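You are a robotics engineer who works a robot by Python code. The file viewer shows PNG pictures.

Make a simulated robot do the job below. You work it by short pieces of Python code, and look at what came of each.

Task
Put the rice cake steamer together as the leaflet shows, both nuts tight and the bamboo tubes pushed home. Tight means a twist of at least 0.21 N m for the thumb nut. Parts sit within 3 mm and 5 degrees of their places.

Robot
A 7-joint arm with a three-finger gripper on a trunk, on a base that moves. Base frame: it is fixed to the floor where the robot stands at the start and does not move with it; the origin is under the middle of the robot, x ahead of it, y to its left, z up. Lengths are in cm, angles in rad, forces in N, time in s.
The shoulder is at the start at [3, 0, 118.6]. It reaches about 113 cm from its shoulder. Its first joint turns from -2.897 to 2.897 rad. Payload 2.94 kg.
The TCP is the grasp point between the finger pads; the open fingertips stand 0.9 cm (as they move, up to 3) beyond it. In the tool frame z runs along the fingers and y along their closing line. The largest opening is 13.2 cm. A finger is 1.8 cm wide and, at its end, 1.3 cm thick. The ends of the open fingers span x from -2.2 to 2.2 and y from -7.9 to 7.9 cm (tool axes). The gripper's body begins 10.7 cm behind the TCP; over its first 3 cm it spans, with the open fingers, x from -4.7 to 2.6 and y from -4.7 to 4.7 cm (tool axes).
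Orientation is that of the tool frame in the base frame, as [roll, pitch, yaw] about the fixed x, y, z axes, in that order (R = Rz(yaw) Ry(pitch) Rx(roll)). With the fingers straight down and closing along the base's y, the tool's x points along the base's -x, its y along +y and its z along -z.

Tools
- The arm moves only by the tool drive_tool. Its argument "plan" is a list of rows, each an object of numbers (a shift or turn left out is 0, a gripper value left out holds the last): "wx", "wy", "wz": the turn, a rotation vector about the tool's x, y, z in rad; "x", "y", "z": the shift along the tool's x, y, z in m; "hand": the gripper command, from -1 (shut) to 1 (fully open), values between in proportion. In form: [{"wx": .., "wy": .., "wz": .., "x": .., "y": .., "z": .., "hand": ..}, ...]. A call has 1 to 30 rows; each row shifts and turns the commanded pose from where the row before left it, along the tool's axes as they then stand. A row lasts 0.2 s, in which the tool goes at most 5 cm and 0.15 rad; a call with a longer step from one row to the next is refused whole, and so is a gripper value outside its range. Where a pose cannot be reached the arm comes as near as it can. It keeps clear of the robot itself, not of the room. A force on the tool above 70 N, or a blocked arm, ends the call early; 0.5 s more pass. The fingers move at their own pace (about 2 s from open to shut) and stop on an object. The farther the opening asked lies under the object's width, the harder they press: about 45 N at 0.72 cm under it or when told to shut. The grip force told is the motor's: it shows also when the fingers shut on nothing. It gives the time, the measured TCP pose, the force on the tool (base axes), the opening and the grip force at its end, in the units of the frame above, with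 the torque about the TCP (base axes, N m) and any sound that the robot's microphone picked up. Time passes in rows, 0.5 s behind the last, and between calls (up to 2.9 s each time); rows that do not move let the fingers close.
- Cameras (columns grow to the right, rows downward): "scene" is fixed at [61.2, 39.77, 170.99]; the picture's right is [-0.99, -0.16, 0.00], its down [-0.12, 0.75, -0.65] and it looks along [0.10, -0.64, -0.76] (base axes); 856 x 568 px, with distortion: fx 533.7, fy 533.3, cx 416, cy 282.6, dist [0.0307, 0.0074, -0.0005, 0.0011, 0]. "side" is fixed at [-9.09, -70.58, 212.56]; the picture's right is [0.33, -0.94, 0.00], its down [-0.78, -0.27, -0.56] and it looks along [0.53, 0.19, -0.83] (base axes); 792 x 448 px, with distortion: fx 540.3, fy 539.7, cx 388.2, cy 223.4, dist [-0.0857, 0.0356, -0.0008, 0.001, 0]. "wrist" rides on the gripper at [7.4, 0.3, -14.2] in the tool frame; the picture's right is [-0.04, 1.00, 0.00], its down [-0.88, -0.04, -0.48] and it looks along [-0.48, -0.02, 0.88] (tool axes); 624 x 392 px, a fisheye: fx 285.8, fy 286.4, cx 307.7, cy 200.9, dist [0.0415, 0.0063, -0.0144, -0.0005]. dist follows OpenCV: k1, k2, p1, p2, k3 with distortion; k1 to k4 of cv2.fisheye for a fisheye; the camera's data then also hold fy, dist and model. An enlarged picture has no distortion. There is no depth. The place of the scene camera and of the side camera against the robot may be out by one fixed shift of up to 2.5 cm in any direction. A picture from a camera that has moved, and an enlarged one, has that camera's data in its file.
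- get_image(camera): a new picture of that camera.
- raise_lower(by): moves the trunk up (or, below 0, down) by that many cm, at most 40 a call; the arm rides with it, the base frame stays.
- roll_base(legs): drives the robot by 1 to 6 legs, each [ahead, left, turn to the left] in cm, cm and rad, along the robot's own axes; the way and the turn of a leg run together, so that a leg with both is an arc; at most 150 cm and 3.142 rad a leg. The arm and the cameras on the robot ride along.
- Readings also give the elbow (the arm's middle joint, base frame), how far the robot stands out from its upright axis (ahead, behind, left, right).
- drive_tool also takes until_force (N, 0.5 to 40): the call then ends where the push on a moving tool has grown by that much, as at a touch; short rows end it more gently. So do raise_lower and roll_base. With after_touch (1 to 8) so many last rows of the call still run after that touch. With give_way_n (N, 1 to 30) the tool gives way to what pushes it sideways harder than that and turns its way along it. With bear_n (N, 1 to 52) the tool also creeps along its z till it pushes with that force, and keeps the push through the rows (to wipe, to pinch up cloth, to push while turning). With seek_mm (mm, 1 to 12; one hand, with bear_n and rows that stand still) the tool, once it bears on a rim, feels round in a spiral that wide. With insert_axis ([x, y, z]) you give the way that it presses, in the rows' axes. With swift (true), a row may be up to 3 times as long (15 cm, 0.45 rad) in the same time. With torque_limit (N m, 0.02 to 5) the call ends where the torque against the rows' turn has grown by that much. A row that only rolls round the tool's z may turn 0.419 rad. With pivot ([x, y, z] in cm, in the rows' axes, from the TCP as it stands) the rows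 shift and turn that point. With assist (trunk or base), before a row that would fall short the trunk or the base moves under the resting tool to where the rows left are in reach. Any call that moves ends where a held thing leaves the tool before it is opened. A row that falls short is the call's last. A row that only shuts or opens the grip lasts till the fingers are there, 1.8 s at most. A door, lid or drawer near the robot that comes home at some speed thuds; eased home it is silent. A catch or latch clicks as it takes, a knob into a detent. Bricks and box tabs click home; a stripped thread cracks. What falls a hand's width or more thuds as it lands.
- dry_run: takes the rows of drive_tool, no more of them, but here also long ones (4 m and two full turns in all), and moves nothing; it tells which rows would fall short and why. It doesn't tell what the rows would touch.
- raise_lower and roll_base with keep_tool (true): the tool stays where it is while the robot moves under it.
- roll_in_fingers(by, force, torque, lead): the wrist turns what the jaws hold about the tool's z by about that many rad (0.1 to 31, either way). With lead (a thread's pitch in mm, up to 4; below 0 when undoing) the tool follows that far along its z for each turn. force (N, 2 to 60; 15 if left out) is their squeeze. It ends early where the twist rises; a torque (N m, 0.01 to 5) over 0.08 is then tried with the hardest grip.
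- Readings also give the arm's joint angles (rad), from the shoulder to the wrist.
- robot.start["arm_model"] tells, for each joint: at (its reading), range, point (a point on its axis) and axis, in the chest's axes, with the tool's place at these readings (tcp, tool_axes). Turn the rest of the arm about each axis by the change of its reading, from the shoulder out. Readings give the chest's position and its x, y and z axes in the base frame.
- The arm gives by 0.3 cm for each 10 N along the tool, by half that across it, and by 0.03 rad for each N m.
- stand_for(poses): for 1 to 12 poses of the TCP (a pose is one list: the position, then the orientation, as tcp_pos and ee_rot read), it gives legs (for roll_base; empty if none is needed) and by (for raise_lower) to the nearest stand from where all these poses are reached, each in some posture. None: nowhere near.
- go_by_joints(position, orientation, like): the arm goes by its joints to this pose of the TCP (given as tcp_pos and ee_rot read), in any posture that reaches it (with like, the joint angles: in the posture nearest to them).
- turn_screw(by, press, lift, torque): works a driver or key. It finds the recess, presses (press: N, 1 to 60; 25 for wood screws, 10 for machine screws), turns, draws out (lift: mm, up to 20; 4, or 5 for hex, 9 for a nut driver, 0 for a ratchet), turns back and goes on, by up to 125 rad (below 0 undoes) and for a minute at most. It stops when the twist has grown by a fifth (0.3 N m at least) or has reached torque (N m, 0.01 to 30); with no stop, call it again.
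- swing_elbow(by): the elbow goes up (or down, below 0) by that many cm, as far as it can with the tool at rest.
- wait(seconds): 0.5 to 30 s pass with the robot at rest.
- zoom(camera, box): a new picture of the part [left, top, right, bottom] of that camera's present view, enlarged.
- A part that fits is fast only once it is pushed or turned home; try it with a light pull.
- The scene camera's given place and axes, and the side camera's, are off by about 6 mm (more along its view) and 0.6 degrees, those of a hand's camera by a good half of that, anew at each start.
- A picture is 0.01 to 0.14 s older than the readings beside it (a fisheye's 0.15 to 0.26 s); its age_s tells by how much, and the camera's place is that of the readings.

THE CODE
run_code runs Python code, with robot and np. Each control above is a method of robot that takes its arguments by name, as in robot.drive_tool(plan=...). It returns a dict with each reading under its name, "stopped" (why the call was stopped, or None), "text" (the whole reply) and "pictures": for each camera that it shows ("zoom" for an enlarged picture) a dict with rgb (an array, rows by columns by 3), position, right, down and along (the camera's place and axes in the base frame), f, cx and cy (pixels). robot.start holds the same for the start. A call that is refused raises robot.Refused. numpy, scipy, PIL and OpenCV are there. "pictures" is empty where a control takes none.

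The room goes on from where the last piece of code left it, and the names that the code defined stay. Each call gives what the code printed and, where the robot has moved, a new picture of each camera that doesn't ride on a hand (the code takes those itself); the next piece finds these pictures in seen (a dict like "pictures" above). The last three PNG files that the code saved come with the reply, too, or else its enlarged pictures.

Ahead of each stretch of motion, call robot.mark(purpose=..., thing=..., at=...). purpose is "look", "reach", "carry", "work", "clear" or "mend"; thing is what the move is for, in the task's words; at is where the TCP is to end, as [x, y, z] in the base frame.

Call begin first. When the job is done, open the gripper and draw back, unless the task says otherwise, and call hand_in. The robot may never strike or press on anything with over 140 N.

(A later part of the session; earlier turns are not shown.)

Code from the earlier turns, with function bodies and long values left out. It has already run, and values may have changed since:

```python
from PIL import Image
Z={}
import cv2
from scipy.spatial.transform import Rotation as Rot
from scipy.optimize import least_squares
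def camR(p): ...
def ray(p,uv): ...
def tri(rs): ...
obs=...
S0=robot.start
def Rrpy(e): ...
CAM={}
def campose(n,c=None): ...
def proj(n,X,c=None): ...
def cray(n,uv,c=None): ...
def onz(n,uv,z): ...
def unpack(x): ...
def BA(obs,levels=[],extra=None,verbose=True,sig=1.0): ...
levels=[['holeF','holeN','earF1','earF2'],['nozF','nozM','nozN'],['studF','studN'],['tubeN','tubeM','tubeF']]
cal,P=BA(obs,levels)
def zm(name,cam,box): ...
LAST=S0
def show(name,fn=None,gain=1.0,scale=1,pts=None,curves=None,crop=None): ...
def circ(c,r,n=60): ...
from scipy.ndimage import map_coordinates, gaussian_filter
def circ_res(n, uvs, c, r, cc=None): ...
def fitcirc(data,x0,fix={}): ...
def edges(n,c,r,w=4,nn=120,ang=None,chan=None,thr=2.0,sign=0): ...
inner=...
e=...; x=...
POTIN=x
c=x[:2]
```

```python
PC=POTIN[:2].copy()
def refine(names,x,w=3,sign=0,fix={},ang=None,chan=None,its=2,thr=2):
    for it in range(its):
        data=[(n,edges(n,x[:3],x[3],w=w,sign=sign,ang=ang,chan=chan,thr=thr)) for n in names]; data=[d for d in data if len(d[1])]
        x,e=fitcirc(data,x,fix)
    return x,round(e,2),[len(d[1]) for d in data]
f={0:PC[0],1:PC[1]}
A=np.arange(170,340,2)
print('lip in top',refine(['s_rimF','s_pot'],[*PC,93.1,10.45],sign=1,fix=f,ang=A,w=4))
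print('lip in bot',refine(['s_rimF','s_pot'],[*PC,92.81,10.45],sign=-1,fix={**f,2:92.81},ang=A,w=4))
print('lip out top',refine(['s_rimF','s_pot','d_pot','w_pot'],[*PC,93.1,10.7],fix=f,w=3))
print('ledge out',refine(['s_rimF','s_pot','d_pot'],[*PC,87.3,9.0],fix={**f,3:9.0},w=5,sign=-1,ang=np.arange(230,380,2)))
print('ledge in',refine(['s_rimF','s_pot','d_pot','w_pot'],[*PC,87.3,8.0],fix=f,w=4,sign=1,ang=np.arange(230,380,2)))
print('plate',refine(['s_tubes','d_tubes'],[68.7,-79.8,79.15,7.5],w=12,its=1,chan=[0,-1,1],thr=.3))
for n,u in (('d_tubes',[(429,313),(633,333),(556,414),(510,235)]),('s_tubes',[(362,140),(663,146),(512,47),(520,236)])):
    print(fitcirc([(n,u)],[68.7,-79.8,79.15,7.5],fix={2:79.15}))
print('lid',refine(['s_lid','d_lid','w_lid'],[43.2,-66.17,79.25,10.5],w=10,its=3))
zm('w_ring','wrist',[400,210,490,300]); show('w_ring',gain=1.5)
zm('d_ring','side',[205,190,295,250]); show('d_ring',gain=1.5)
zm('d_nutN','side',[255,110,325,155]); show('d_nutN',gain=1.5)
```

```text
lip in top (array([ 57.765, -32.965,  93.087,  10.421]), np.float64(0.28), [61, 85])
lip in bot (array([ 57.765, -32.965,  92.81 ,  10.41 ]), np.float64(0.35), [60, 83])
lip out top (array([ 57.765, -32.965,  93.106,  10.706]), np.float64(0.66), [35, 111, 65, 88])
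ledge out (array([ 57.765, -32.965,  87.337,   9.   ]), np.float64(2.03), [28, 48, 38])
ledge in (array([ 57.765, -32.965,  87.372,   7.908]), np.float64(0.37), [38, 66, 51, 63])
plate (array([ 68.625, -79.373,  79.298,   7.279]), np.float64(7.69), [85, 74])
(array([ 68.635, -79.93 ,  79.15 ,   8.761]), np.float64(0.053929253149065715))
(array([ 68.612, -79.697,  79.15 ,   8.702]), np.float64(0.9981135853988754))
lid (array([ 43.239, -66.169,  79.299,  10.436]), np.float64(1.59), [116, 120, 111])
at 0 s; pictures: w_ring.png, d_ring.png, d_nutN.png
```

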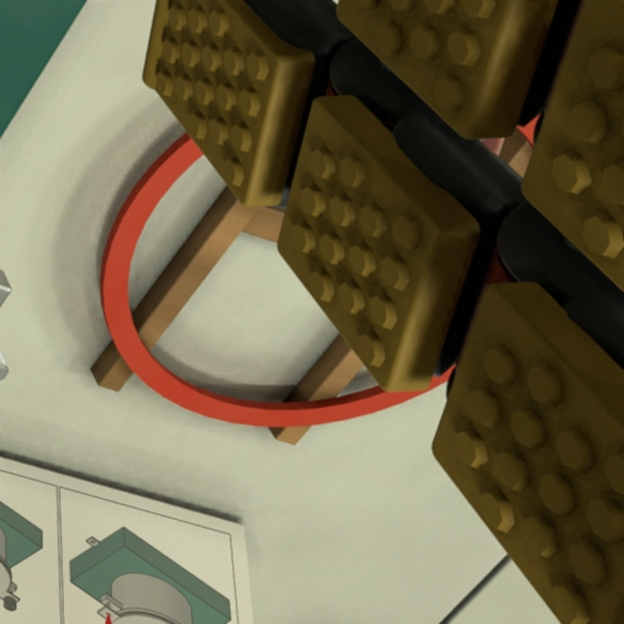

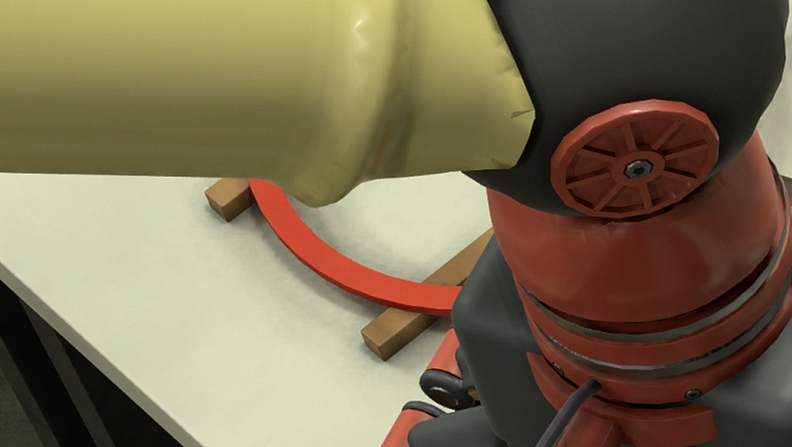

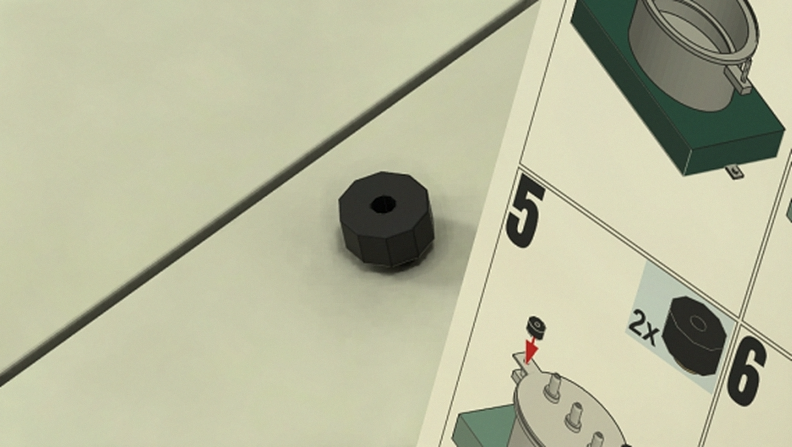

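```python
zm('w_nutN','wrist',[420,295,470,345]); show('w_nutN',gain=1.5)
zm('d_nutF','side',[456,211,526,256]); show('d_nutF',gain=1.5)
zm('s_nutF','scene',[360,150,440,203]); show('s_nutF',gain=1.8)
obs['nutN']=[('s_nut',(391,263)),('d_nutN',(383,204))]
cal,P=BA(obs,levels+[['nutF','nutN']],verbose=False); print(P['nutN'],P['nutF'])
red=[1,-1,0]
x,e=fitcirc([('s_ring',[(168,280),(420,42),(668,275),(240,130),(600,120)]),('w_ring',[(101,280),(270,426),(150,385),(150,165)])],[69,1,80.6,10.2]); print(x,e)
print('ring outer top', refine(['s_ring','s_ringtop'],x,chan=red,sign=-1,ang=np.arange(190,350,2)))
print('ring outer top w', refine(['w_ring'],x,chan=red,sign=-1,ang=np.arange(-70,40,2),fix={2:x[2]}))
```

```text
[99.884  4.334 80.744] [ 82.79  -68.801  80.742]
[69.936 -1.529 80.152 10.236] 4.302119893893415
ring outer top (array([  99.002, -144.856, -223.377,   45.038]), np.float64(0.28), [80, 55])
ring outer top w (array([70.218, -1.335, 80.152, 10.289]), np.float64(0.16), [55])
at 0 s; pictures: w_nutN.png, d_nutF.png, s_nutF.png
```

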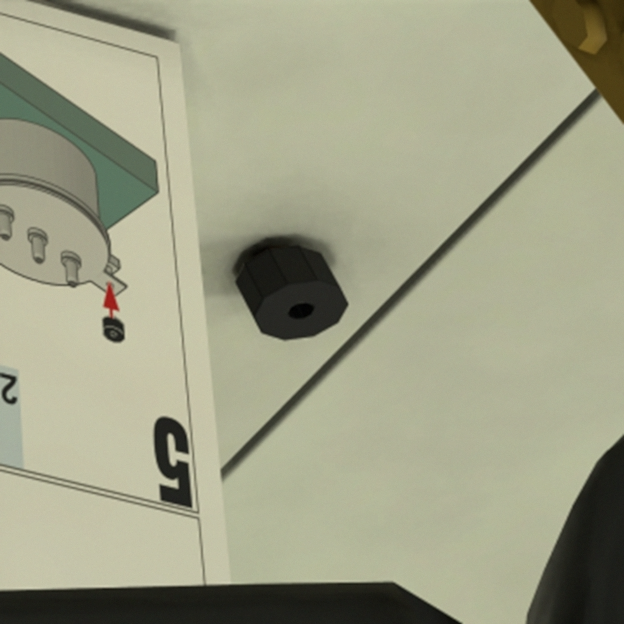

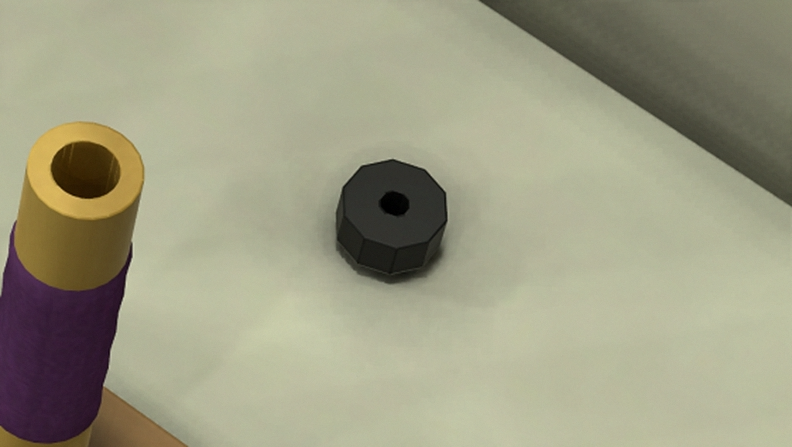

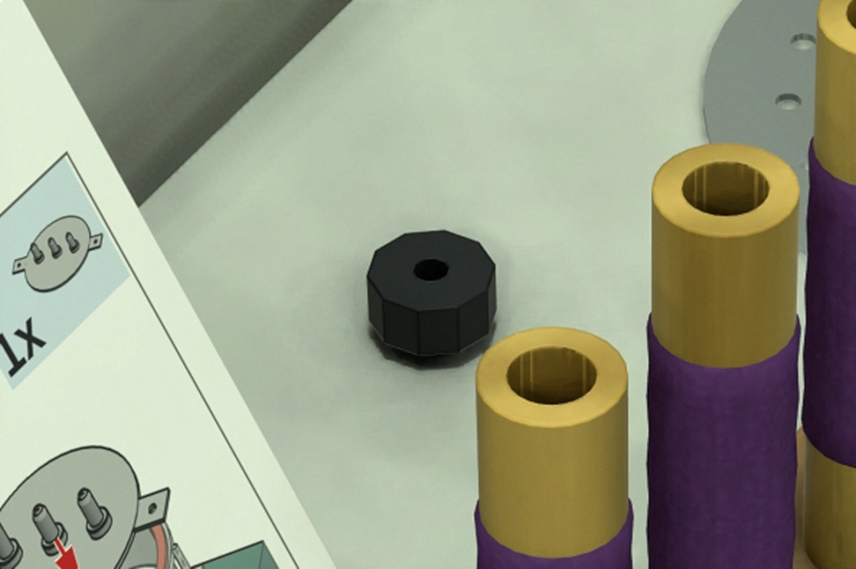

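```python
obs['nutN']=[('s_nut',(391,263)),('d_nutN',(383,204)),('w_nutN',(300.5,311))]
obs['nutF']=[('s_nutF',(431,270)),('d_nutF',(394,203))]
obs['tubeN']+= [('s_nutF',(551.5,376))]
obs['tubeM']+= [('s_nutF',(725,188))]
obs['tubeF']+= [('d_nutF',(85.5,169.5))]
obs['studF']+= [('s_rimF',(475,77))]
obs['studN']+= [('s_rimN',(299.5,270))]
obs['holeN']+= [('s_rimF',(670,311))]
obs['nozN']+= [('s_rimF',(759,37))]
levels+=[['nutF','nutN']]
cal,P=BA(obs,levels)
zt=P['nutN'][2]
for n,key,U in (('s_nut','nutN',[(405,194),(447,206),(468,241),(459,287),(425,322),(376,336),(334,323),(313,288),(323,243),(357,209)]),('d_nutF','nutF',[(392,159),(424,168),(445,189),(447,216),(429,238),(396,248),(363,239),(342,218),(341,190),(360,168)])):
    Q=np.array([onz(n,u,zt) for u in U]); c=Q.mean(0); d=Q-c
    print(key,c,np.linalg.norm(d,axis=1),np.degrees(np.arctan2(d[:,1],d[:,0]))%36)
def zbelow(n,top,bot,ztop):
    X=onz(n,top,ztop); s=least_squares(lambda z:proj(n,np.array([X[0],X[1],z[0]]))-bot,[ztop-1]); return X,s.x[0],s.fun
print(zbelow('s_nutF',(418,311),(418,355),zt)); print(zbelow('d_nutF',(396,248),(391,274),zt))
print('stud',zbelow('s_rimN',(299.5,270),(289.5,385),P['studN'][2]))
print('tube',zbelow('s_tubes',(370,177),(368,413),P['tubeM'][2]))
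print('noz collar top',zbelow('s_rimF',(759,37),(737,120),P['nozN'][2]))
for nm,n,u,z in (('tube od','s_nutF',[(476,376),(628,376)],P['tubeN'][2]),('tube id','s_nutF',[(507,376),(597,376)],P['tubeN'][2]),('stud','s_rimN',[(277,300),(316,303)],94),('hole','s_rimF',[(650,311),(690,311)],79.25),('noz','s_rimF',[(716,80),(780,88)],81.5),('collar','s_rimF',[(681,120),(791,126)],80),('nuthole','s_nut',[(368,263),(414,263)],zt),('knob','s_tubes',[(494,115),(532,115)],81)):
    print(nm,np.linalg.norm(onz(n,u[0],z)-onz(n,u[1],z)))
Ao=np.arange(190,350,2)
x=np.array([70.1,-1.4,80.3,10.25])
for it in range(3):
    data=[('s_ring',edges('s_ring',x[:3],x[3],w=6,chan=red,sign=-1,ang=np.arange(175,365,2))),('w_ring',edges('w_ring',x[:3],x[3],w=6,chan=red,sign=-1,ang=np.arange(-70,40,2)))]
    x,e=fitcirc(data,x); print(x,e)
RING=x
print('ring inner top',refine(['s_ring'],[*x[:3],9.1],chan=red,sign=1,ang=np.arange(10,170,2),fix={2:x[2],0:x[0],1:x[1]},w=6))
print('ring inner bot',refine(['s_ringtop'],[*x[:2],x[2]-.4,9.1],chan=red,sign=1,ang=np.arange(230,310,2),fix={3:9.1,0:x[0],1:x[1]},w=6))
print('ring outer bot',refine(['s_ring','d_ring'],[*x[:2],x[2]-.4,x[3]],chan=red,sign=-1,ang=np.arange(60,200,2),fix={3:x[3],0:x[0],1:x[1]},w=6))
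for u in [(145,227),(279,48),(712,287),(591,494),(457,181),(489,198),(349,344)]: print(onz('s_ring',u,x[2]-.4))
```

```text
shift [ 0.345  1.127 -1.16 ]
scene [ 0.02   0.125  0.13  -0.006  0.     0.011]
side [ 0.005 -0.068  0.005  0.003 -0.002 -0.003]
wrist [-0.023  0.005 -0.07   0.001 -0.002 -0.001]
holeF [ 40.369 -78.366  79.024] [0.297 0.307 0.412] [[-0.2, 0.5], [0.1, 0.2], [-0.2, 0.1]]
holeN [ 46.315 -54.001  79.026] [0.288 0.24  0.41 ] [[-0.0, 0.0], [0.4, -0.4], [-0.9, -0.1], [0.1, 0.7]]
nozF [ 41.982 -71.778  82.7  ] [0.29  0.282 0.397] [[-0.1, -0.0], [0.5, 0.7], [0.7, 0.1]]
nozM [ 43.333 -66.174  82.697] [0.287 0.265 0.397] [[0.2, -0.2], [0.3, 0.4], [0.7, 0.3]]
nozN [ 44.697 -60.546  82.692] [0.285 0.251 0.397] [[0.4, -0.4], [0.2, 0.1], [0.9, 0.2], [-0.0, -0.2]]
earF1 [ 41.64  -80.484  79.015] [0.301 0.316 0.412] [[0.3, -0.9], [-0.2, -0.3], [0.4, -0.0]]
earF2 [ 38.264 -79.663  79.019] [0.297 0.312 0.412] [[-0.7, -0.1], [-1.1, -0.1], [-1.1, -0.4]]
studF [ 53.16  -44.482  94.564] [0.281 0.222 0.36 ] [[0.1, -0.6], [0.5, 0.7], [0.7, -0.2], [-0.2, 0.1]]
studN [ 62.727 -21.275  94.559] [0.302 0.233 0.36 ] [[0.7, -0.2], [-0.8, -0.6], [-0.8, 0.4], [-0.1, 0.2]]
tubeN [ 76.44  -48.005  95.06 ] [0.342 0.247 0.375] [[0.2, 0.4], [0.2, 0.1], [-0.1, -0.0], [-0.1, -0.0]]
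tubeM [ 73.794 -54.484  95.056] [0.336 0.253 0.375] [[0.3, 0.0], [0.5, -0.4], [0.1, 0.3], [0.1, 0.1]]
tubeF [ 71.12  -60.927  95.057] [0.332 0.265 0.375] [[-0.0, 0.3], [0.6, 1.0], [-0.5, 0.1], [-0.3, -0.3]]
nutF [ 82.868 -68.742  80.638] [0.387 0.306 0.433] [[-0.1, -0.1], [-0.1, 0.2]]
knob [ 68.881 -79.848  81.877] [0.354 0.335 0.43 ] [[0.4, 0.4], [0.5, -0.8]]
rackc [ 66.517 -63.22   79.956] [0.336 0.277 0.423] [[-0.3, 0.1], [-0.8, -0.8], [-0.8, -0.6]]
nutN [100.032   4.413  80.637] [0.447 0.331 0.434] [[-0.2, -0.2], [0.1, 0.2], [0.3, -0.3]]
nutN [100.019   4.45   80.637] [1.573 1.577 1.58  1.597 1.594 1.561 1.556 1.58  1.588 1.576] [28.153 28.081 27.643 26.371 28.341 27.882 27.709 27.471 26.942 28.773]
nutF [ 82.869 -68.742  80.637] [1.569 1.611 1.637 1.576 1.515 1.574 1.63  1.662 1.577 1.517] [15.378 16.085 19.284 20.843 19.731 15.569 15.895 19.759 20.33  18.323]
(array([ 82.913, -67.148,  80.637]), np.float64(79.27778737600809), array([ 1.728, -0.068]))
(array([ 81.352, -69.164,  80.637]), np.float64(79.26926588225318), array([-2.325, -0.672]))
stud (array([ 62.725, -21.279,  94.559]), np.float64(90.98620617115701), array([-1.039, -0.1  ]))
tube (array([ 73.808, -54.485,  95.056]), np.float64(80.03136293044803), array([-0.89 , -0.011]))
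noz collar top (array([ 44.697, -60.54 ,  82.692]), np.float64(79.82419535873348), array([1.621, 0.396]))
tube od 3.0623668722551924
tube id 1.8132435192480079
stud 0.750028121917691
hole 1.0089561313889799
noz 1.6231171101453636
collar 2.8219169295686166
nuthole 0.954028559589859
knob 2.170441641730131
[70.062 -1.289 80.382 10.239] 0.21178720024966724
[70.062 -1.29  80.382 10.238] 0.21206008376221788
[70.062 -1.289 80.382 10.238] 0.21696608915967922
ring inner top (array([70.062, -1.289, 80.382,  9.154]), np.float64(0.35), [80])
ring inner bot (array([70.062, -1.289, 79.959,  9.1  ]), np.float64(0.45), [40])
ring outer bot (array([70.062, -1.289, 79.864, 10.238]), np.float64(1.45), [70, 33])
[81.504 -1.256 79.982]
[ 77.674 -10.434  79.982]
[58.018 -2.038 79.982]
[61.939  7.116 79.982]
[68.998 -5.224 79.982]
[67.557 -4.644 79.982]
[72.214  2.524 79.982]
at 0 s; pictures: none, as the robot has not moved
```

```python
zm('s_all','scene',[0,0,856,568]); zm('d_all','side',[0,0,792,448])
def rawray(cam,uv):
    p=S0['pictures'][cam]; K=np.array([[p['f'],0,p['cx']],[0,p['fy'],p['cy']],[0,0,1]])
    q=cv2.undistortPoints(np.array([[uv]],float),K,p['dist'])[0,0]
    o,R=campose({'scene':'s_all','side':'d_all'}[cam]); d=R@np.array([q[0],q[1],1]); return o,d/np.linalg.norm(d)
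def rawz(cam,uv,z):
    o,d=rawray(cam,uv); return o+d*(z-o[2])/d[2]
ud=P['studN']-P['studF']; TH=np.arctan2(ud[1],ud[0]); print(np.degrees(TH),np.linalg.norm(ud))
U=np.array([np.cos(TH),np.sin(TH),0]); N=np.array([np.sin(TH),-np.cos(TH),0])
un=lambda X: np.array([X@U,X@N,X[2]])
for nm,a,b in [('TL',(209,287),(315,77)),('TR',(362,149),(423,146)),('BL',(310,407),(291,164)),('BR',(423,274),(389,231))]:
    X,e=tri([rawray('scene',a),rawray('side',b)]); print(nm,X,un(X),np.array(e))
for nm,c,uv in [('front','scene',(458,565)),('front','scene',(646,181)),('front','side',(440,446)),('back','scene',(135,400)),('back','scene',(432,113)),('back','side',(600,278)),('foot','scene',(234,363))]:
    X=rawz(c,uv,78.8); print(nm,X,un(X))
for k in P: print(k,un(P[k]))
print('ring',un(RING[:3]))
yaw=TH-np.pi/2
def pose(X,dy=0): return [float(X[0]),float(X[1]),float(X[2]),np.pi,0,float(np.pi+yaw+dy)]
poses=[pose([68.9,-79.8,83]),pose([68.9,-79.8,104]),pose([82.9,-68.7,82]),pose([82.9,-68.7,103]),pose([100,4.4,82]),pose([100,4.4,100]),pose([43.3,-66.2,83]),pose([57.9,-32.9,90]),pose([57.9,-32.9,118]),pose([76.4,-48,115]),pose([66,-10,82])]
r=robot.stand_for(poses=poses); print(r['text'])
```

```text
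67.59855239569437 25.10189391512809
TL [102.163  -7.217 104.972] [ 32.261  97.204 104.972] [0.009 0.009]
TR [ 86.038 -45.588 105.237] [ -9.359  96.919 105.237] [0.134 0.134]
BL [88.457 -1.778 78.682] [32.067 82.459 78.682] [0.12 0.12]
BR [ 73.741 -39.574  77.299] [-8.485 83.257 77.299] [1.381 1.381]
front [58.787 20.386 78.8  ] [41.251 46.582 78.8  ]
front [ 19.338 -77.385  78.8  ] [-64.176  47.37   78.8  ]
front [ 21.08  -71.757  78.8  ] [-58.308  46.835  78.8  ]
back [121.276   1.424  78.8  ] [ 47.534 111.582  78.8  ]
back [  78.773 -101.382   78.8  ] [-63.711 111.465  78.8  ]
back [  79.061 -101.574   78.8  ] [-63.779 111.804  78.8  ]
foot [105.997  -8.841  78.8  ] [ 32.222 101.368  78.8  ]
holeF [-57.068  67.187  79.024]
holeN [-32.276  63.399  79.026]
nozF [-50.362  66.168  82.7  ]
nozM [-44.666  65.281  82.697]
nozN [-38.943  64.398  82.692]
earF1 [-58.542  69.169  79.015]
earF2 [-59.069  65.736  79.019]
studF [-20.867  66.101  94.564]
studN [ 4.235 66.101 94.559]
tubeN [-15.252  88.966  95.06 ]
tubeM [-22.25   88.989  95.056]
tubeF [-29.226  88.972  95.057]
nutF [-31.974 102.811  80.638]
knob [-47.572  94.112  81.877]
rackc [-33.1    85.59   79.956]
nutN [42.202 90.802 80.637]
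ring [25.508 65.266 80.382]
legs: [[30.0, -22.5, 0.0]]
by: 10.0
at 0 s; pictures: scene, side, 031_zoom.png, 032_zoom.png
```

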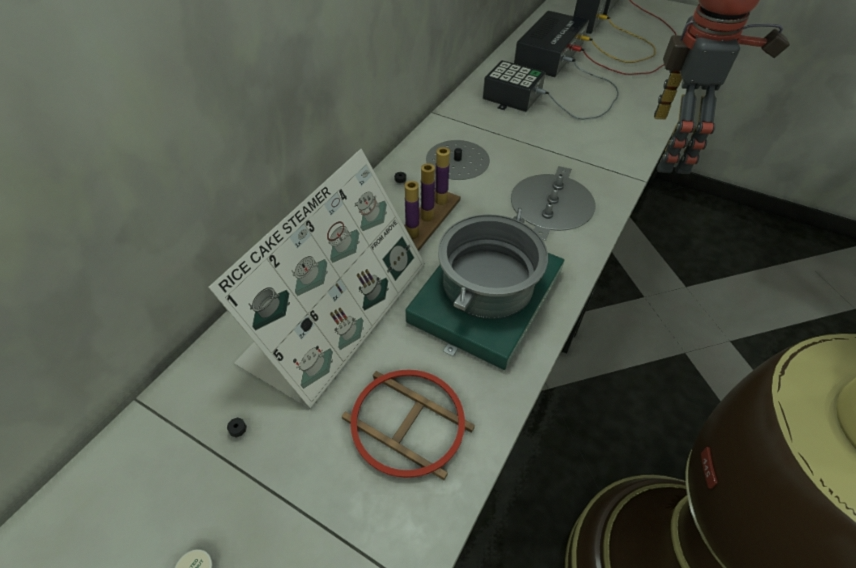

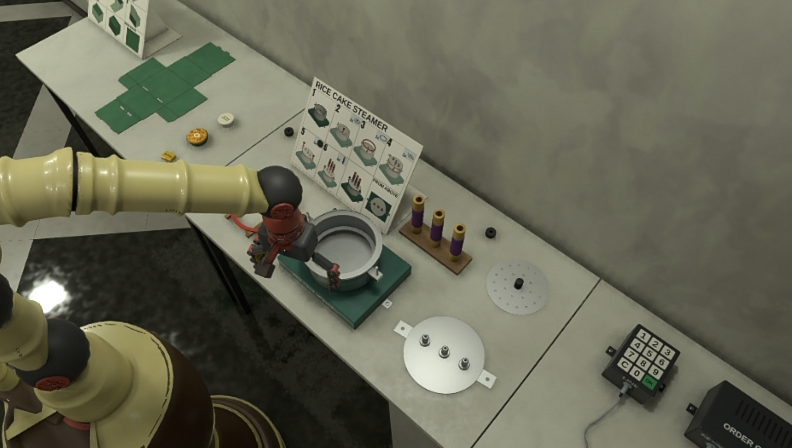

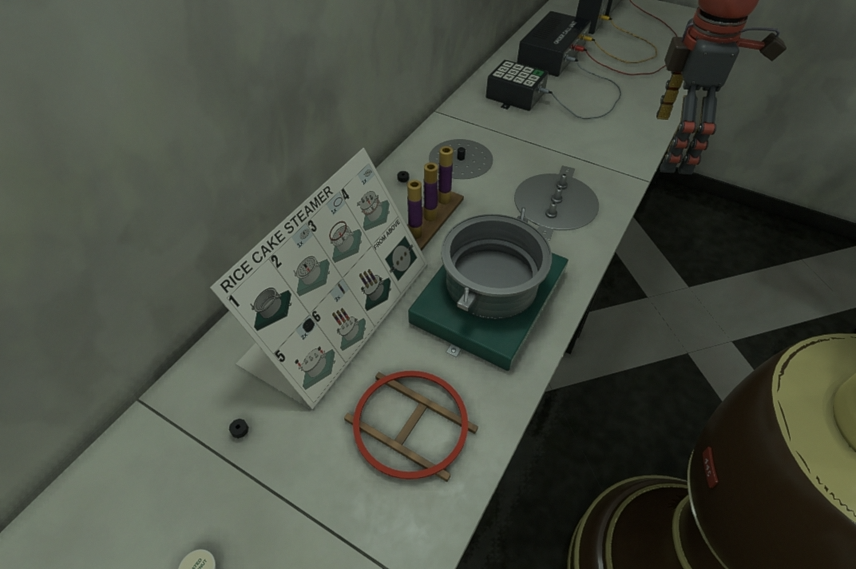

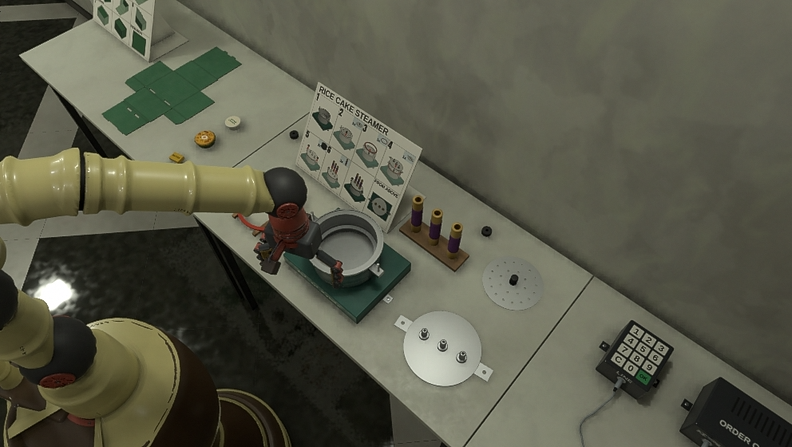

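```python
AM=S0['arm_model']; q0=np.array(AM['at']); lim=np.array(AM['range']); pts=np.array(AM['point']); axs=np.array(AM['axis']); axs/=np.linalg.norm(axs,axis=1)[:,None]
print(AM['tool_axes'])
def fk(q):
    R=np.eye(3); t=np.zeros(3); J=[]
    for i in range(7):
        J.append(R@pts[i]+t)
        Ri=Rot.from_rotvec(axs[i]*(q[i]-q0[i])).as_matrix(); ti=pts[i]-Ri@pts[i]
        t=R@ti+t; R=R@Ri
    return R@np.array(AM['tcp'])+t, R@np.array(AM['tool_axes']).T, np.array(J)
def ik(p,Rt,qi=None):
    qi=q0 if qi is None else qi
    def f(q):
        a,R,_=fk(q); return np.concatenate([a-p,30*Rot.from_matrix(R@Rt.T).as_rotvec(),0.02*(q-qi)])
    s=least_squares(f,np.clip(qi,lim[:,0]+1e-3,lim[:,1]-1e-3),bounds=(lim[:,0],lim[:,1])); return s.x,np.linalg.norm(s.fun[:6])
Rd=Rrpy([np.pi,0,np.pi])
for dz in (-45,-37,-27,-17,-7,3):
    q,e=ik(np.array([110,0,dz]),Rd); 
    lo,hi=60,100
    for _ in range(9):
        m=(lo+hi)/2; q,e=ik(np.array([m,0,dz]),Rd)
        if e<0.05: lo=m; qq=q
        else: hi=m
    print(dz,lo,qq)
zm('d_body','side',[0,230,380,448]); 
# trunk radius from silhouettes
for c,uv in [('scene',(687,480)),('scene',(693,430)),('scene',(720,390)),('scene',(567,550)),('side',(212,425)),('side',(190,365)),('side',(170,335))]:
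    o,d=rawray(c,uv); s=-(o[:2]@d[:2])/(d[:2]@d[:2]); X=o+s*d; print(c,uv,X,np.linalg.norm(X[:2]))
```

```text
[[-1.0, 0.0, -0.0037], [0.0, 1.0, -0.0016], [0.0037, -0.0016, -1.0]]
-45 87.421875 [ 0.001  1.785 -0.183  0.285  0.001  1.256 -0.002]
-37 88.75 [ 0.002  1.692 -0.183  0.285  0.001  1.35  -0.002]
-27 89.375 [ 0.002  1.576 -0.183  0.285  0.001  1.465 -0.002]
-17 88.828125 [ 0.002  1.46  -0.183  0.285  0.001  1.581 -0.002]
-7 87.109375 [ 0.002  1.343 -0.183  0.285  0.001  1.698 -0.002]
3 84.0625 [ 0.002  1.211 -0.178  0.301  0.001  1.81  -0.002]
scene (687, 480) [ 10.28  -10.29   51.046] 14.544959939072637
scene (693, 430) [ 15.051 -12.98   68.818] 19.875163915459687
scene (720, 390) [ 16.021 -13.419  83.91 ] 20.89818298424499
scene (567, 550) [ 19.192 -14.629 -30.652] 24.131754232975304
side (212, 425) [11.776 -3.664 39.203] 12.333202455940835
side (190, 365) [17.721 -7.564 82.087] 19.268155677556507
side (170, 335) [18.554 -8.262 99.942] 20.310797410609602
at 0 s; pictures: 035_zoom.png
```

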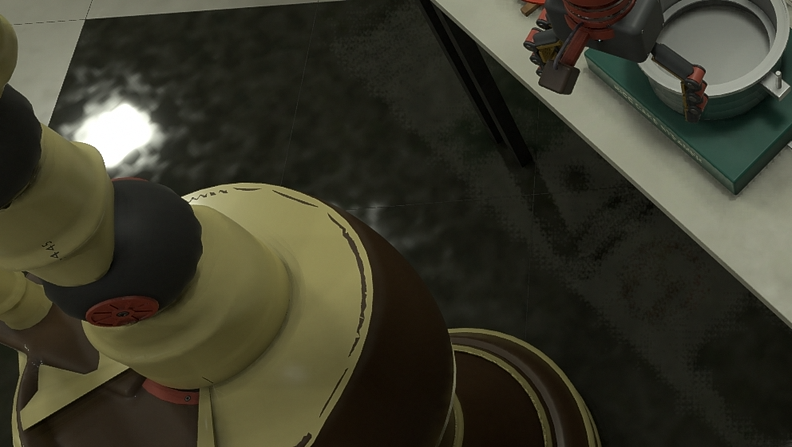

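```python
def xy(u,n,z=0): return u*U+n*N+np.array([0,0,z])
B=xy(-6,22.5)
print(B)
base0=np.array([0.14,-0.11,0])
tests={'knob':([68.9,-79.8,82.5],0),'knobhi':([68.9,-79.8,101],0),'nutF':([82.9,-68.7,82],0),'nutFhi':([82.9,-68.7,101],0),'nutN':([100,4.4,82],0),'nutNhi':([100,4.4,100],0),'lid':([43.3,-66.2,83],0),'pot':([57.9,-32.9,90],0),'pothi':([57.9,-32.9,118],0),'tube':([76.4,-48,112],0),'ring':([66,-10,82],0)}
def rows_to(p0,R0,p1,R1,n):
    rows=[]; w=Rot.from_matrix(R0.T@R1).as_rotvec(); R=R0
    for i in range(n):
        d=R.T@((p1-p0)/n)/100; rows.append(dict(x=d[0],y=d[1],z=d[2],wx=w[0]/n,wy=w[1]/n,wz=w[2]/n)); R=R@Rot.from_rotvec(w/n).as_matrix()
    return rows
for k,(X,dy) in tests.items():
    Xr=np.array(X)-(B-base0)
    r=robot.dry_run(plan=rows_to(np.array(S0['tcp_pos']),Rrpy(S0['ee_rot']),Xr,Rrpy(pose(Xr,dy)[3:]),20))
    print(k,Xr,r['text'][:400].replace('\n',' | '))
```

```text
[ 18.516 -14.122   0.   ]
knob [ 50.524 -65.788  82.5  ] every row is in reach
knobhi [ 50.524 -65.788 101.   ] every row is in reach
nutF [ 64.524 -54.688  82.   ] every row is in reach
nutFhi [ 64.524 -54.688 101.   ] every row is in reach
nutN [81.624 18.412 82.   ] every row is in reach
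nutNhi [ 81.624  18.412 100.   ] every row is in reach
lid [ 24.924 -52.188  83.   ] every row is in reach
pot [ 39.524 -18.888  90.   ] every row is in reach
pothi [ 39.524 -18.888 118.   ] every row is in reach
tube [ 58.024 -33.988 112.   ] every row is in reach
ring [47.624  4.012 82.   ] every row is in reach
at 0 s; pictures: scene, side
```

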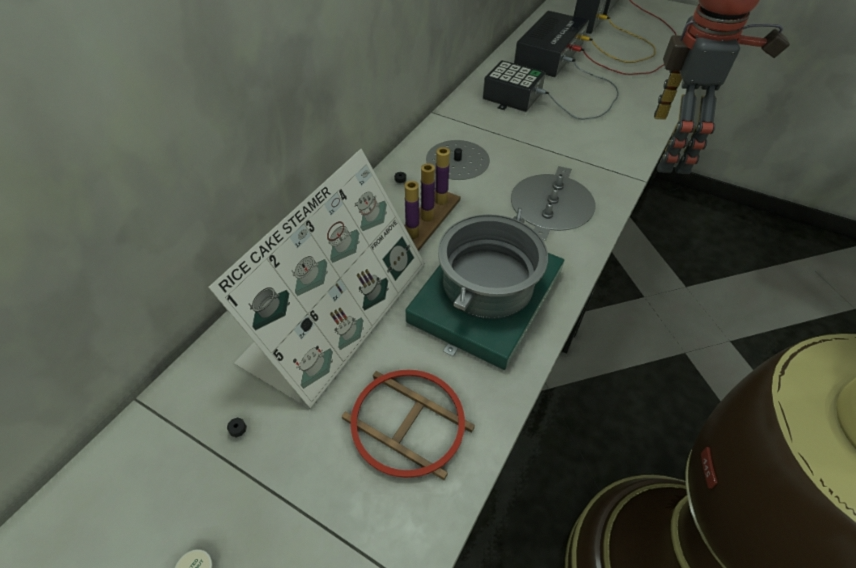

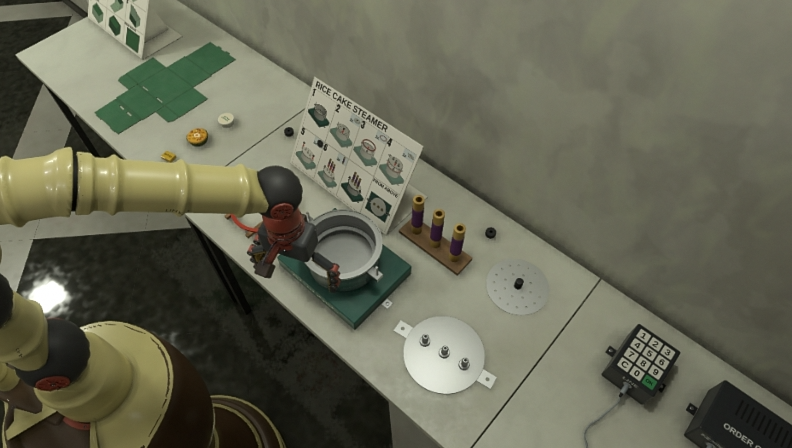

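```python
for ex in (1,2,3,4):
    Xr=np.array([82.9,-68.7,81.5])-(B-base0)+ex*N
    r=robot.dry_run(plan=rows_to(np.array(S0['tcp_pos']),Rrpy(S0['ee_rot']),Xr,Rrpy(pose(Xr,0)[3:]),20))
    print(ex,r['text'][:200].replace('\n',' | '))
zm('s_g0','scene',[630,10,810,180]); show('s_g0',gain=1.7)
zm('d_g0','side',[235,195,375,295]); show('d_g0',gain=1.5)
zm('w_g0','wrist',[100,100,560,392]); show('w_g0',gain=1.4)
```

```text
1 every row is in reach
2 every row is in reach
3 every row is in reach
4 every row is in reach
at 0 s; pictures: scene, side, s_g0.png, d_g0.png, w_g0.png
```

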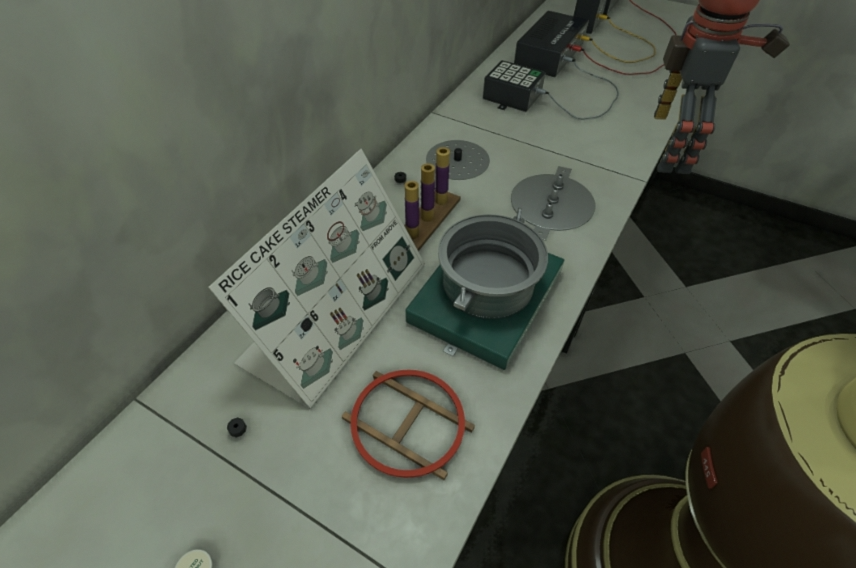

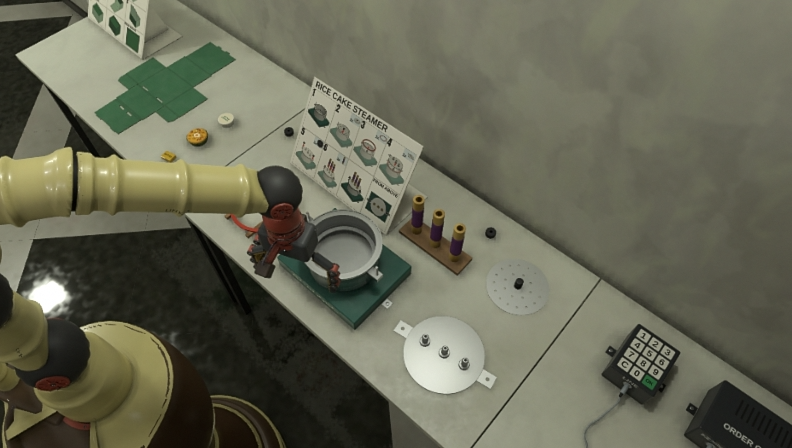

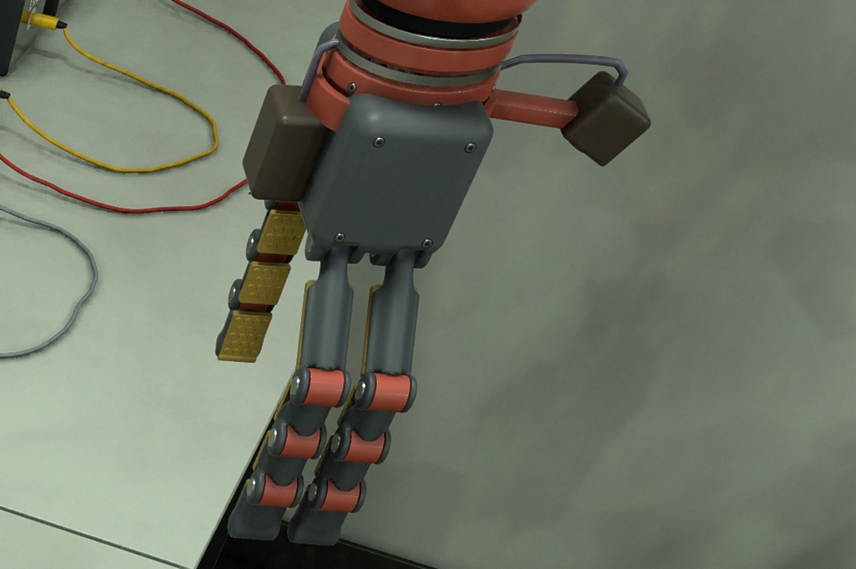

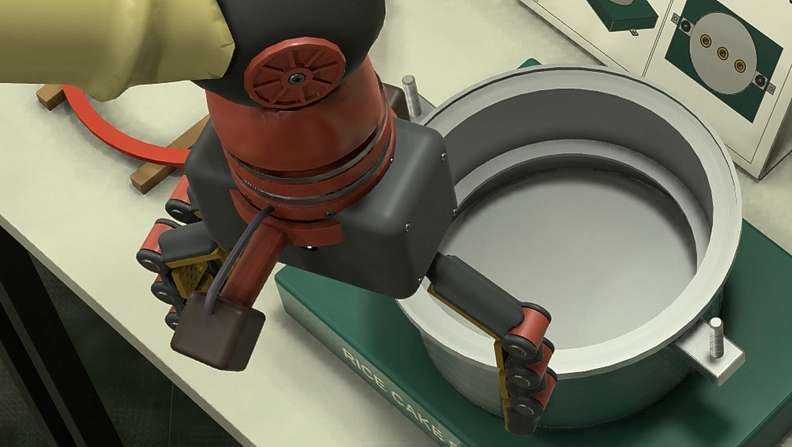

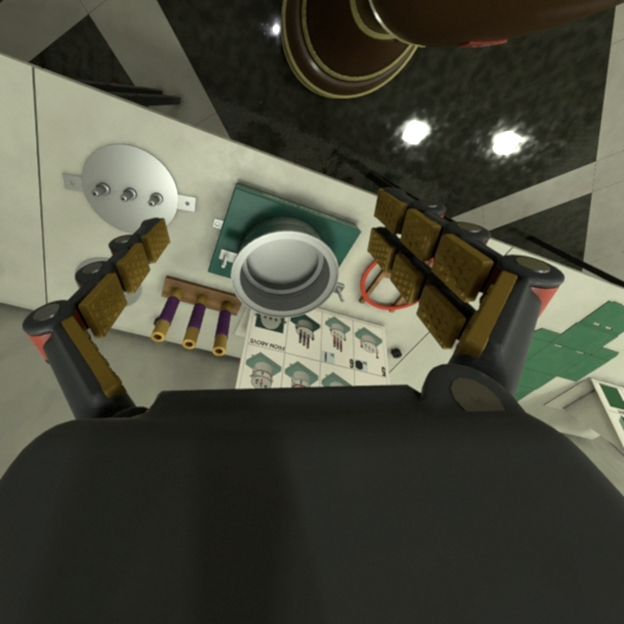

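```python
robot.mark(purpose='reach',thing='perforated plate',at=[51.7,-50.5,118.4])
LAST=robot.roll_base(legs=[[17.9,-13.8,0]])
print(LAST['text'])
w=robot.get_image(camera='wrist')['pictures']['wrist']
Image.fromarray(w['rgb']).resize((1248,784),Image.LANCZOS).save('w1.png')
```

```text
clock: 2.3
tcp_pos: [52.07, -50.26, 118.43]
ee_rot: [3.137, -0.002, -3.136]
contact_force: [0.6, -0.2, -0.5]
wrist_torque: [-0.02, -0.02, -0.01]
grip_width: 13.19
gripper_force: 0.1
joint angles: [0.876, -0.042, 0.326, 1.778, 0.0, 1.08, -0.876]
elbow: [26.83, -20.66, 161.43]
trunk travel left (down, up): [-25.0, 29.0]
robot x, y, heading: [17.57, -14.0, 0.007]
stands out: [40.2, 29.7, 27.4, 45.6]
chest position: [18.16, -13.87, 118.56]
chest axes: [[1.0, 0.0061, -0.0029], [-0.0061, 1.0, 0.0018], [0.0029, -0.0018, 1.0]]
at 2 s; pictures: scene, side, w1.png
```

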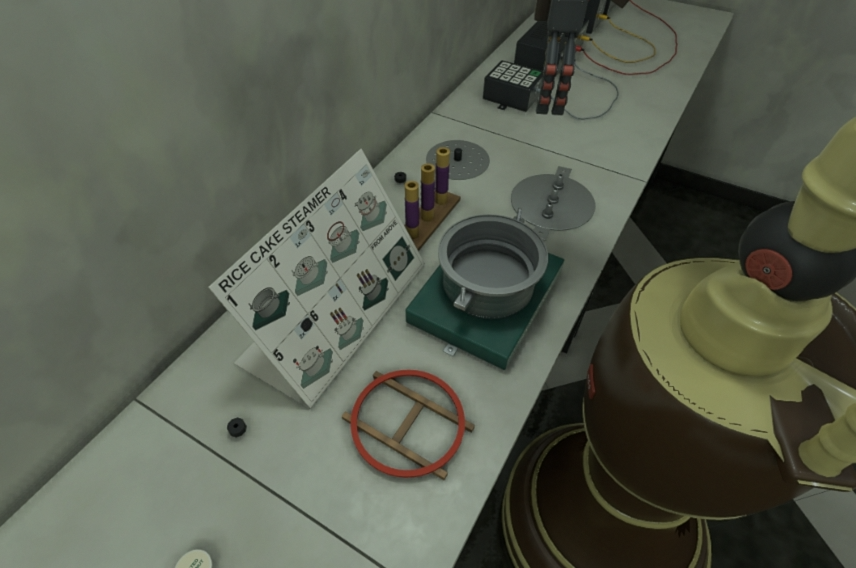

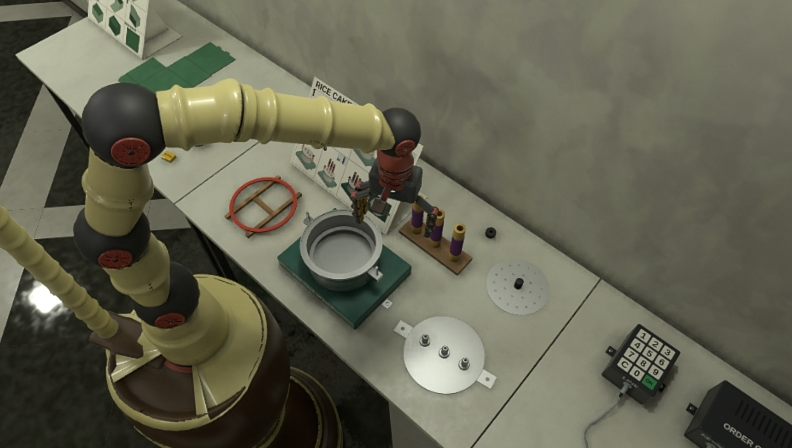

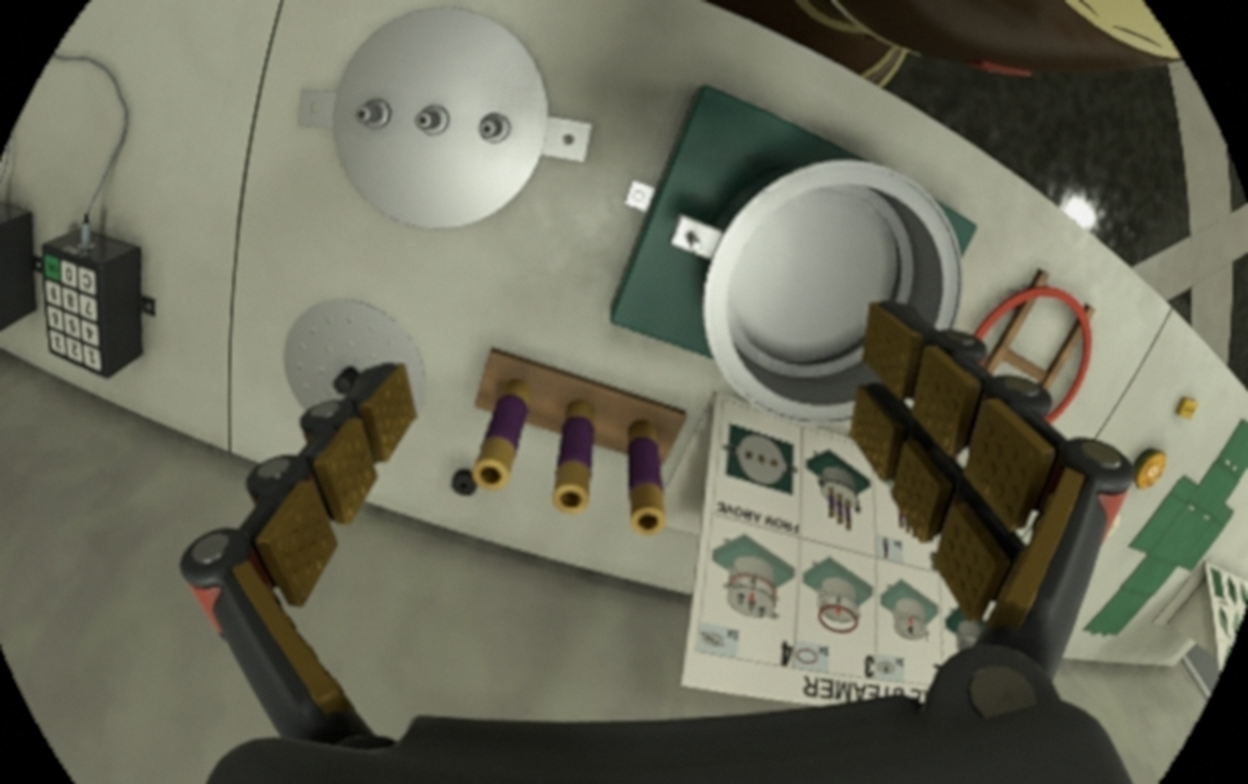

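```python
zm('w1_lid','wrist',[140,0,305,120]); show('w1_lid',gain=1.2,pts=[P[k] for k in ['holeF','holeN','nozF','nozM','nozN','earF1','earF2']])
zm('w1_tubes','wrist',[215,165,355,275]); show('w1_tubes',gain=1.2,pts=[P[k] for k in ['tubeF','tubeM','tubeN','nutF','rackc']])
zm('w1_pot','wrist',[305,70,490,215]); show('w1_pot',gain=1.2,pts=[P[k] for k in ['studF']])
zm('w1_plate','wrist',[135,140,220,215])
zm('s_g1','scene',[490,0,630,125])
zm('d_g1','side',[335,150,465,245])
zm('d_ring1','side',[210,165,320,245])
for n in ['w1_lid','w1_tubes','w1_pot']:
    print(n,{k:proj(n,P[k]).round(1).tolist() for k in P if (0<proj(n,P[k])).all() and (proj(n,P[k])<624).all()})
```

```text
w1_lid {'holeF': [135.4, 314.7], 'holeN': [568.3, 412.9], 'nozF': [228.8, 339.8], 'nozM': [337.2, 364.0], 'nozN': [443.4, 387.8], 'earF1': [106.6, 341.9], 'earF2': [100.2, 271.7]}
w1_tubes {'tubeN': [499.6, 486.1], 'tubeM': [331.0, 437.3], 'tubeF': [155.0, 385.6], 'nutF': [89.5, 411.7], 'rackc': [153.4, 116.5]}
w1_pot {'studF': [132.7, 289.3], 'studN': [565.1, 456.0]}
at 2 s; pictures: w1_lid.png, w1_tubes.png, w1_pot.png
```

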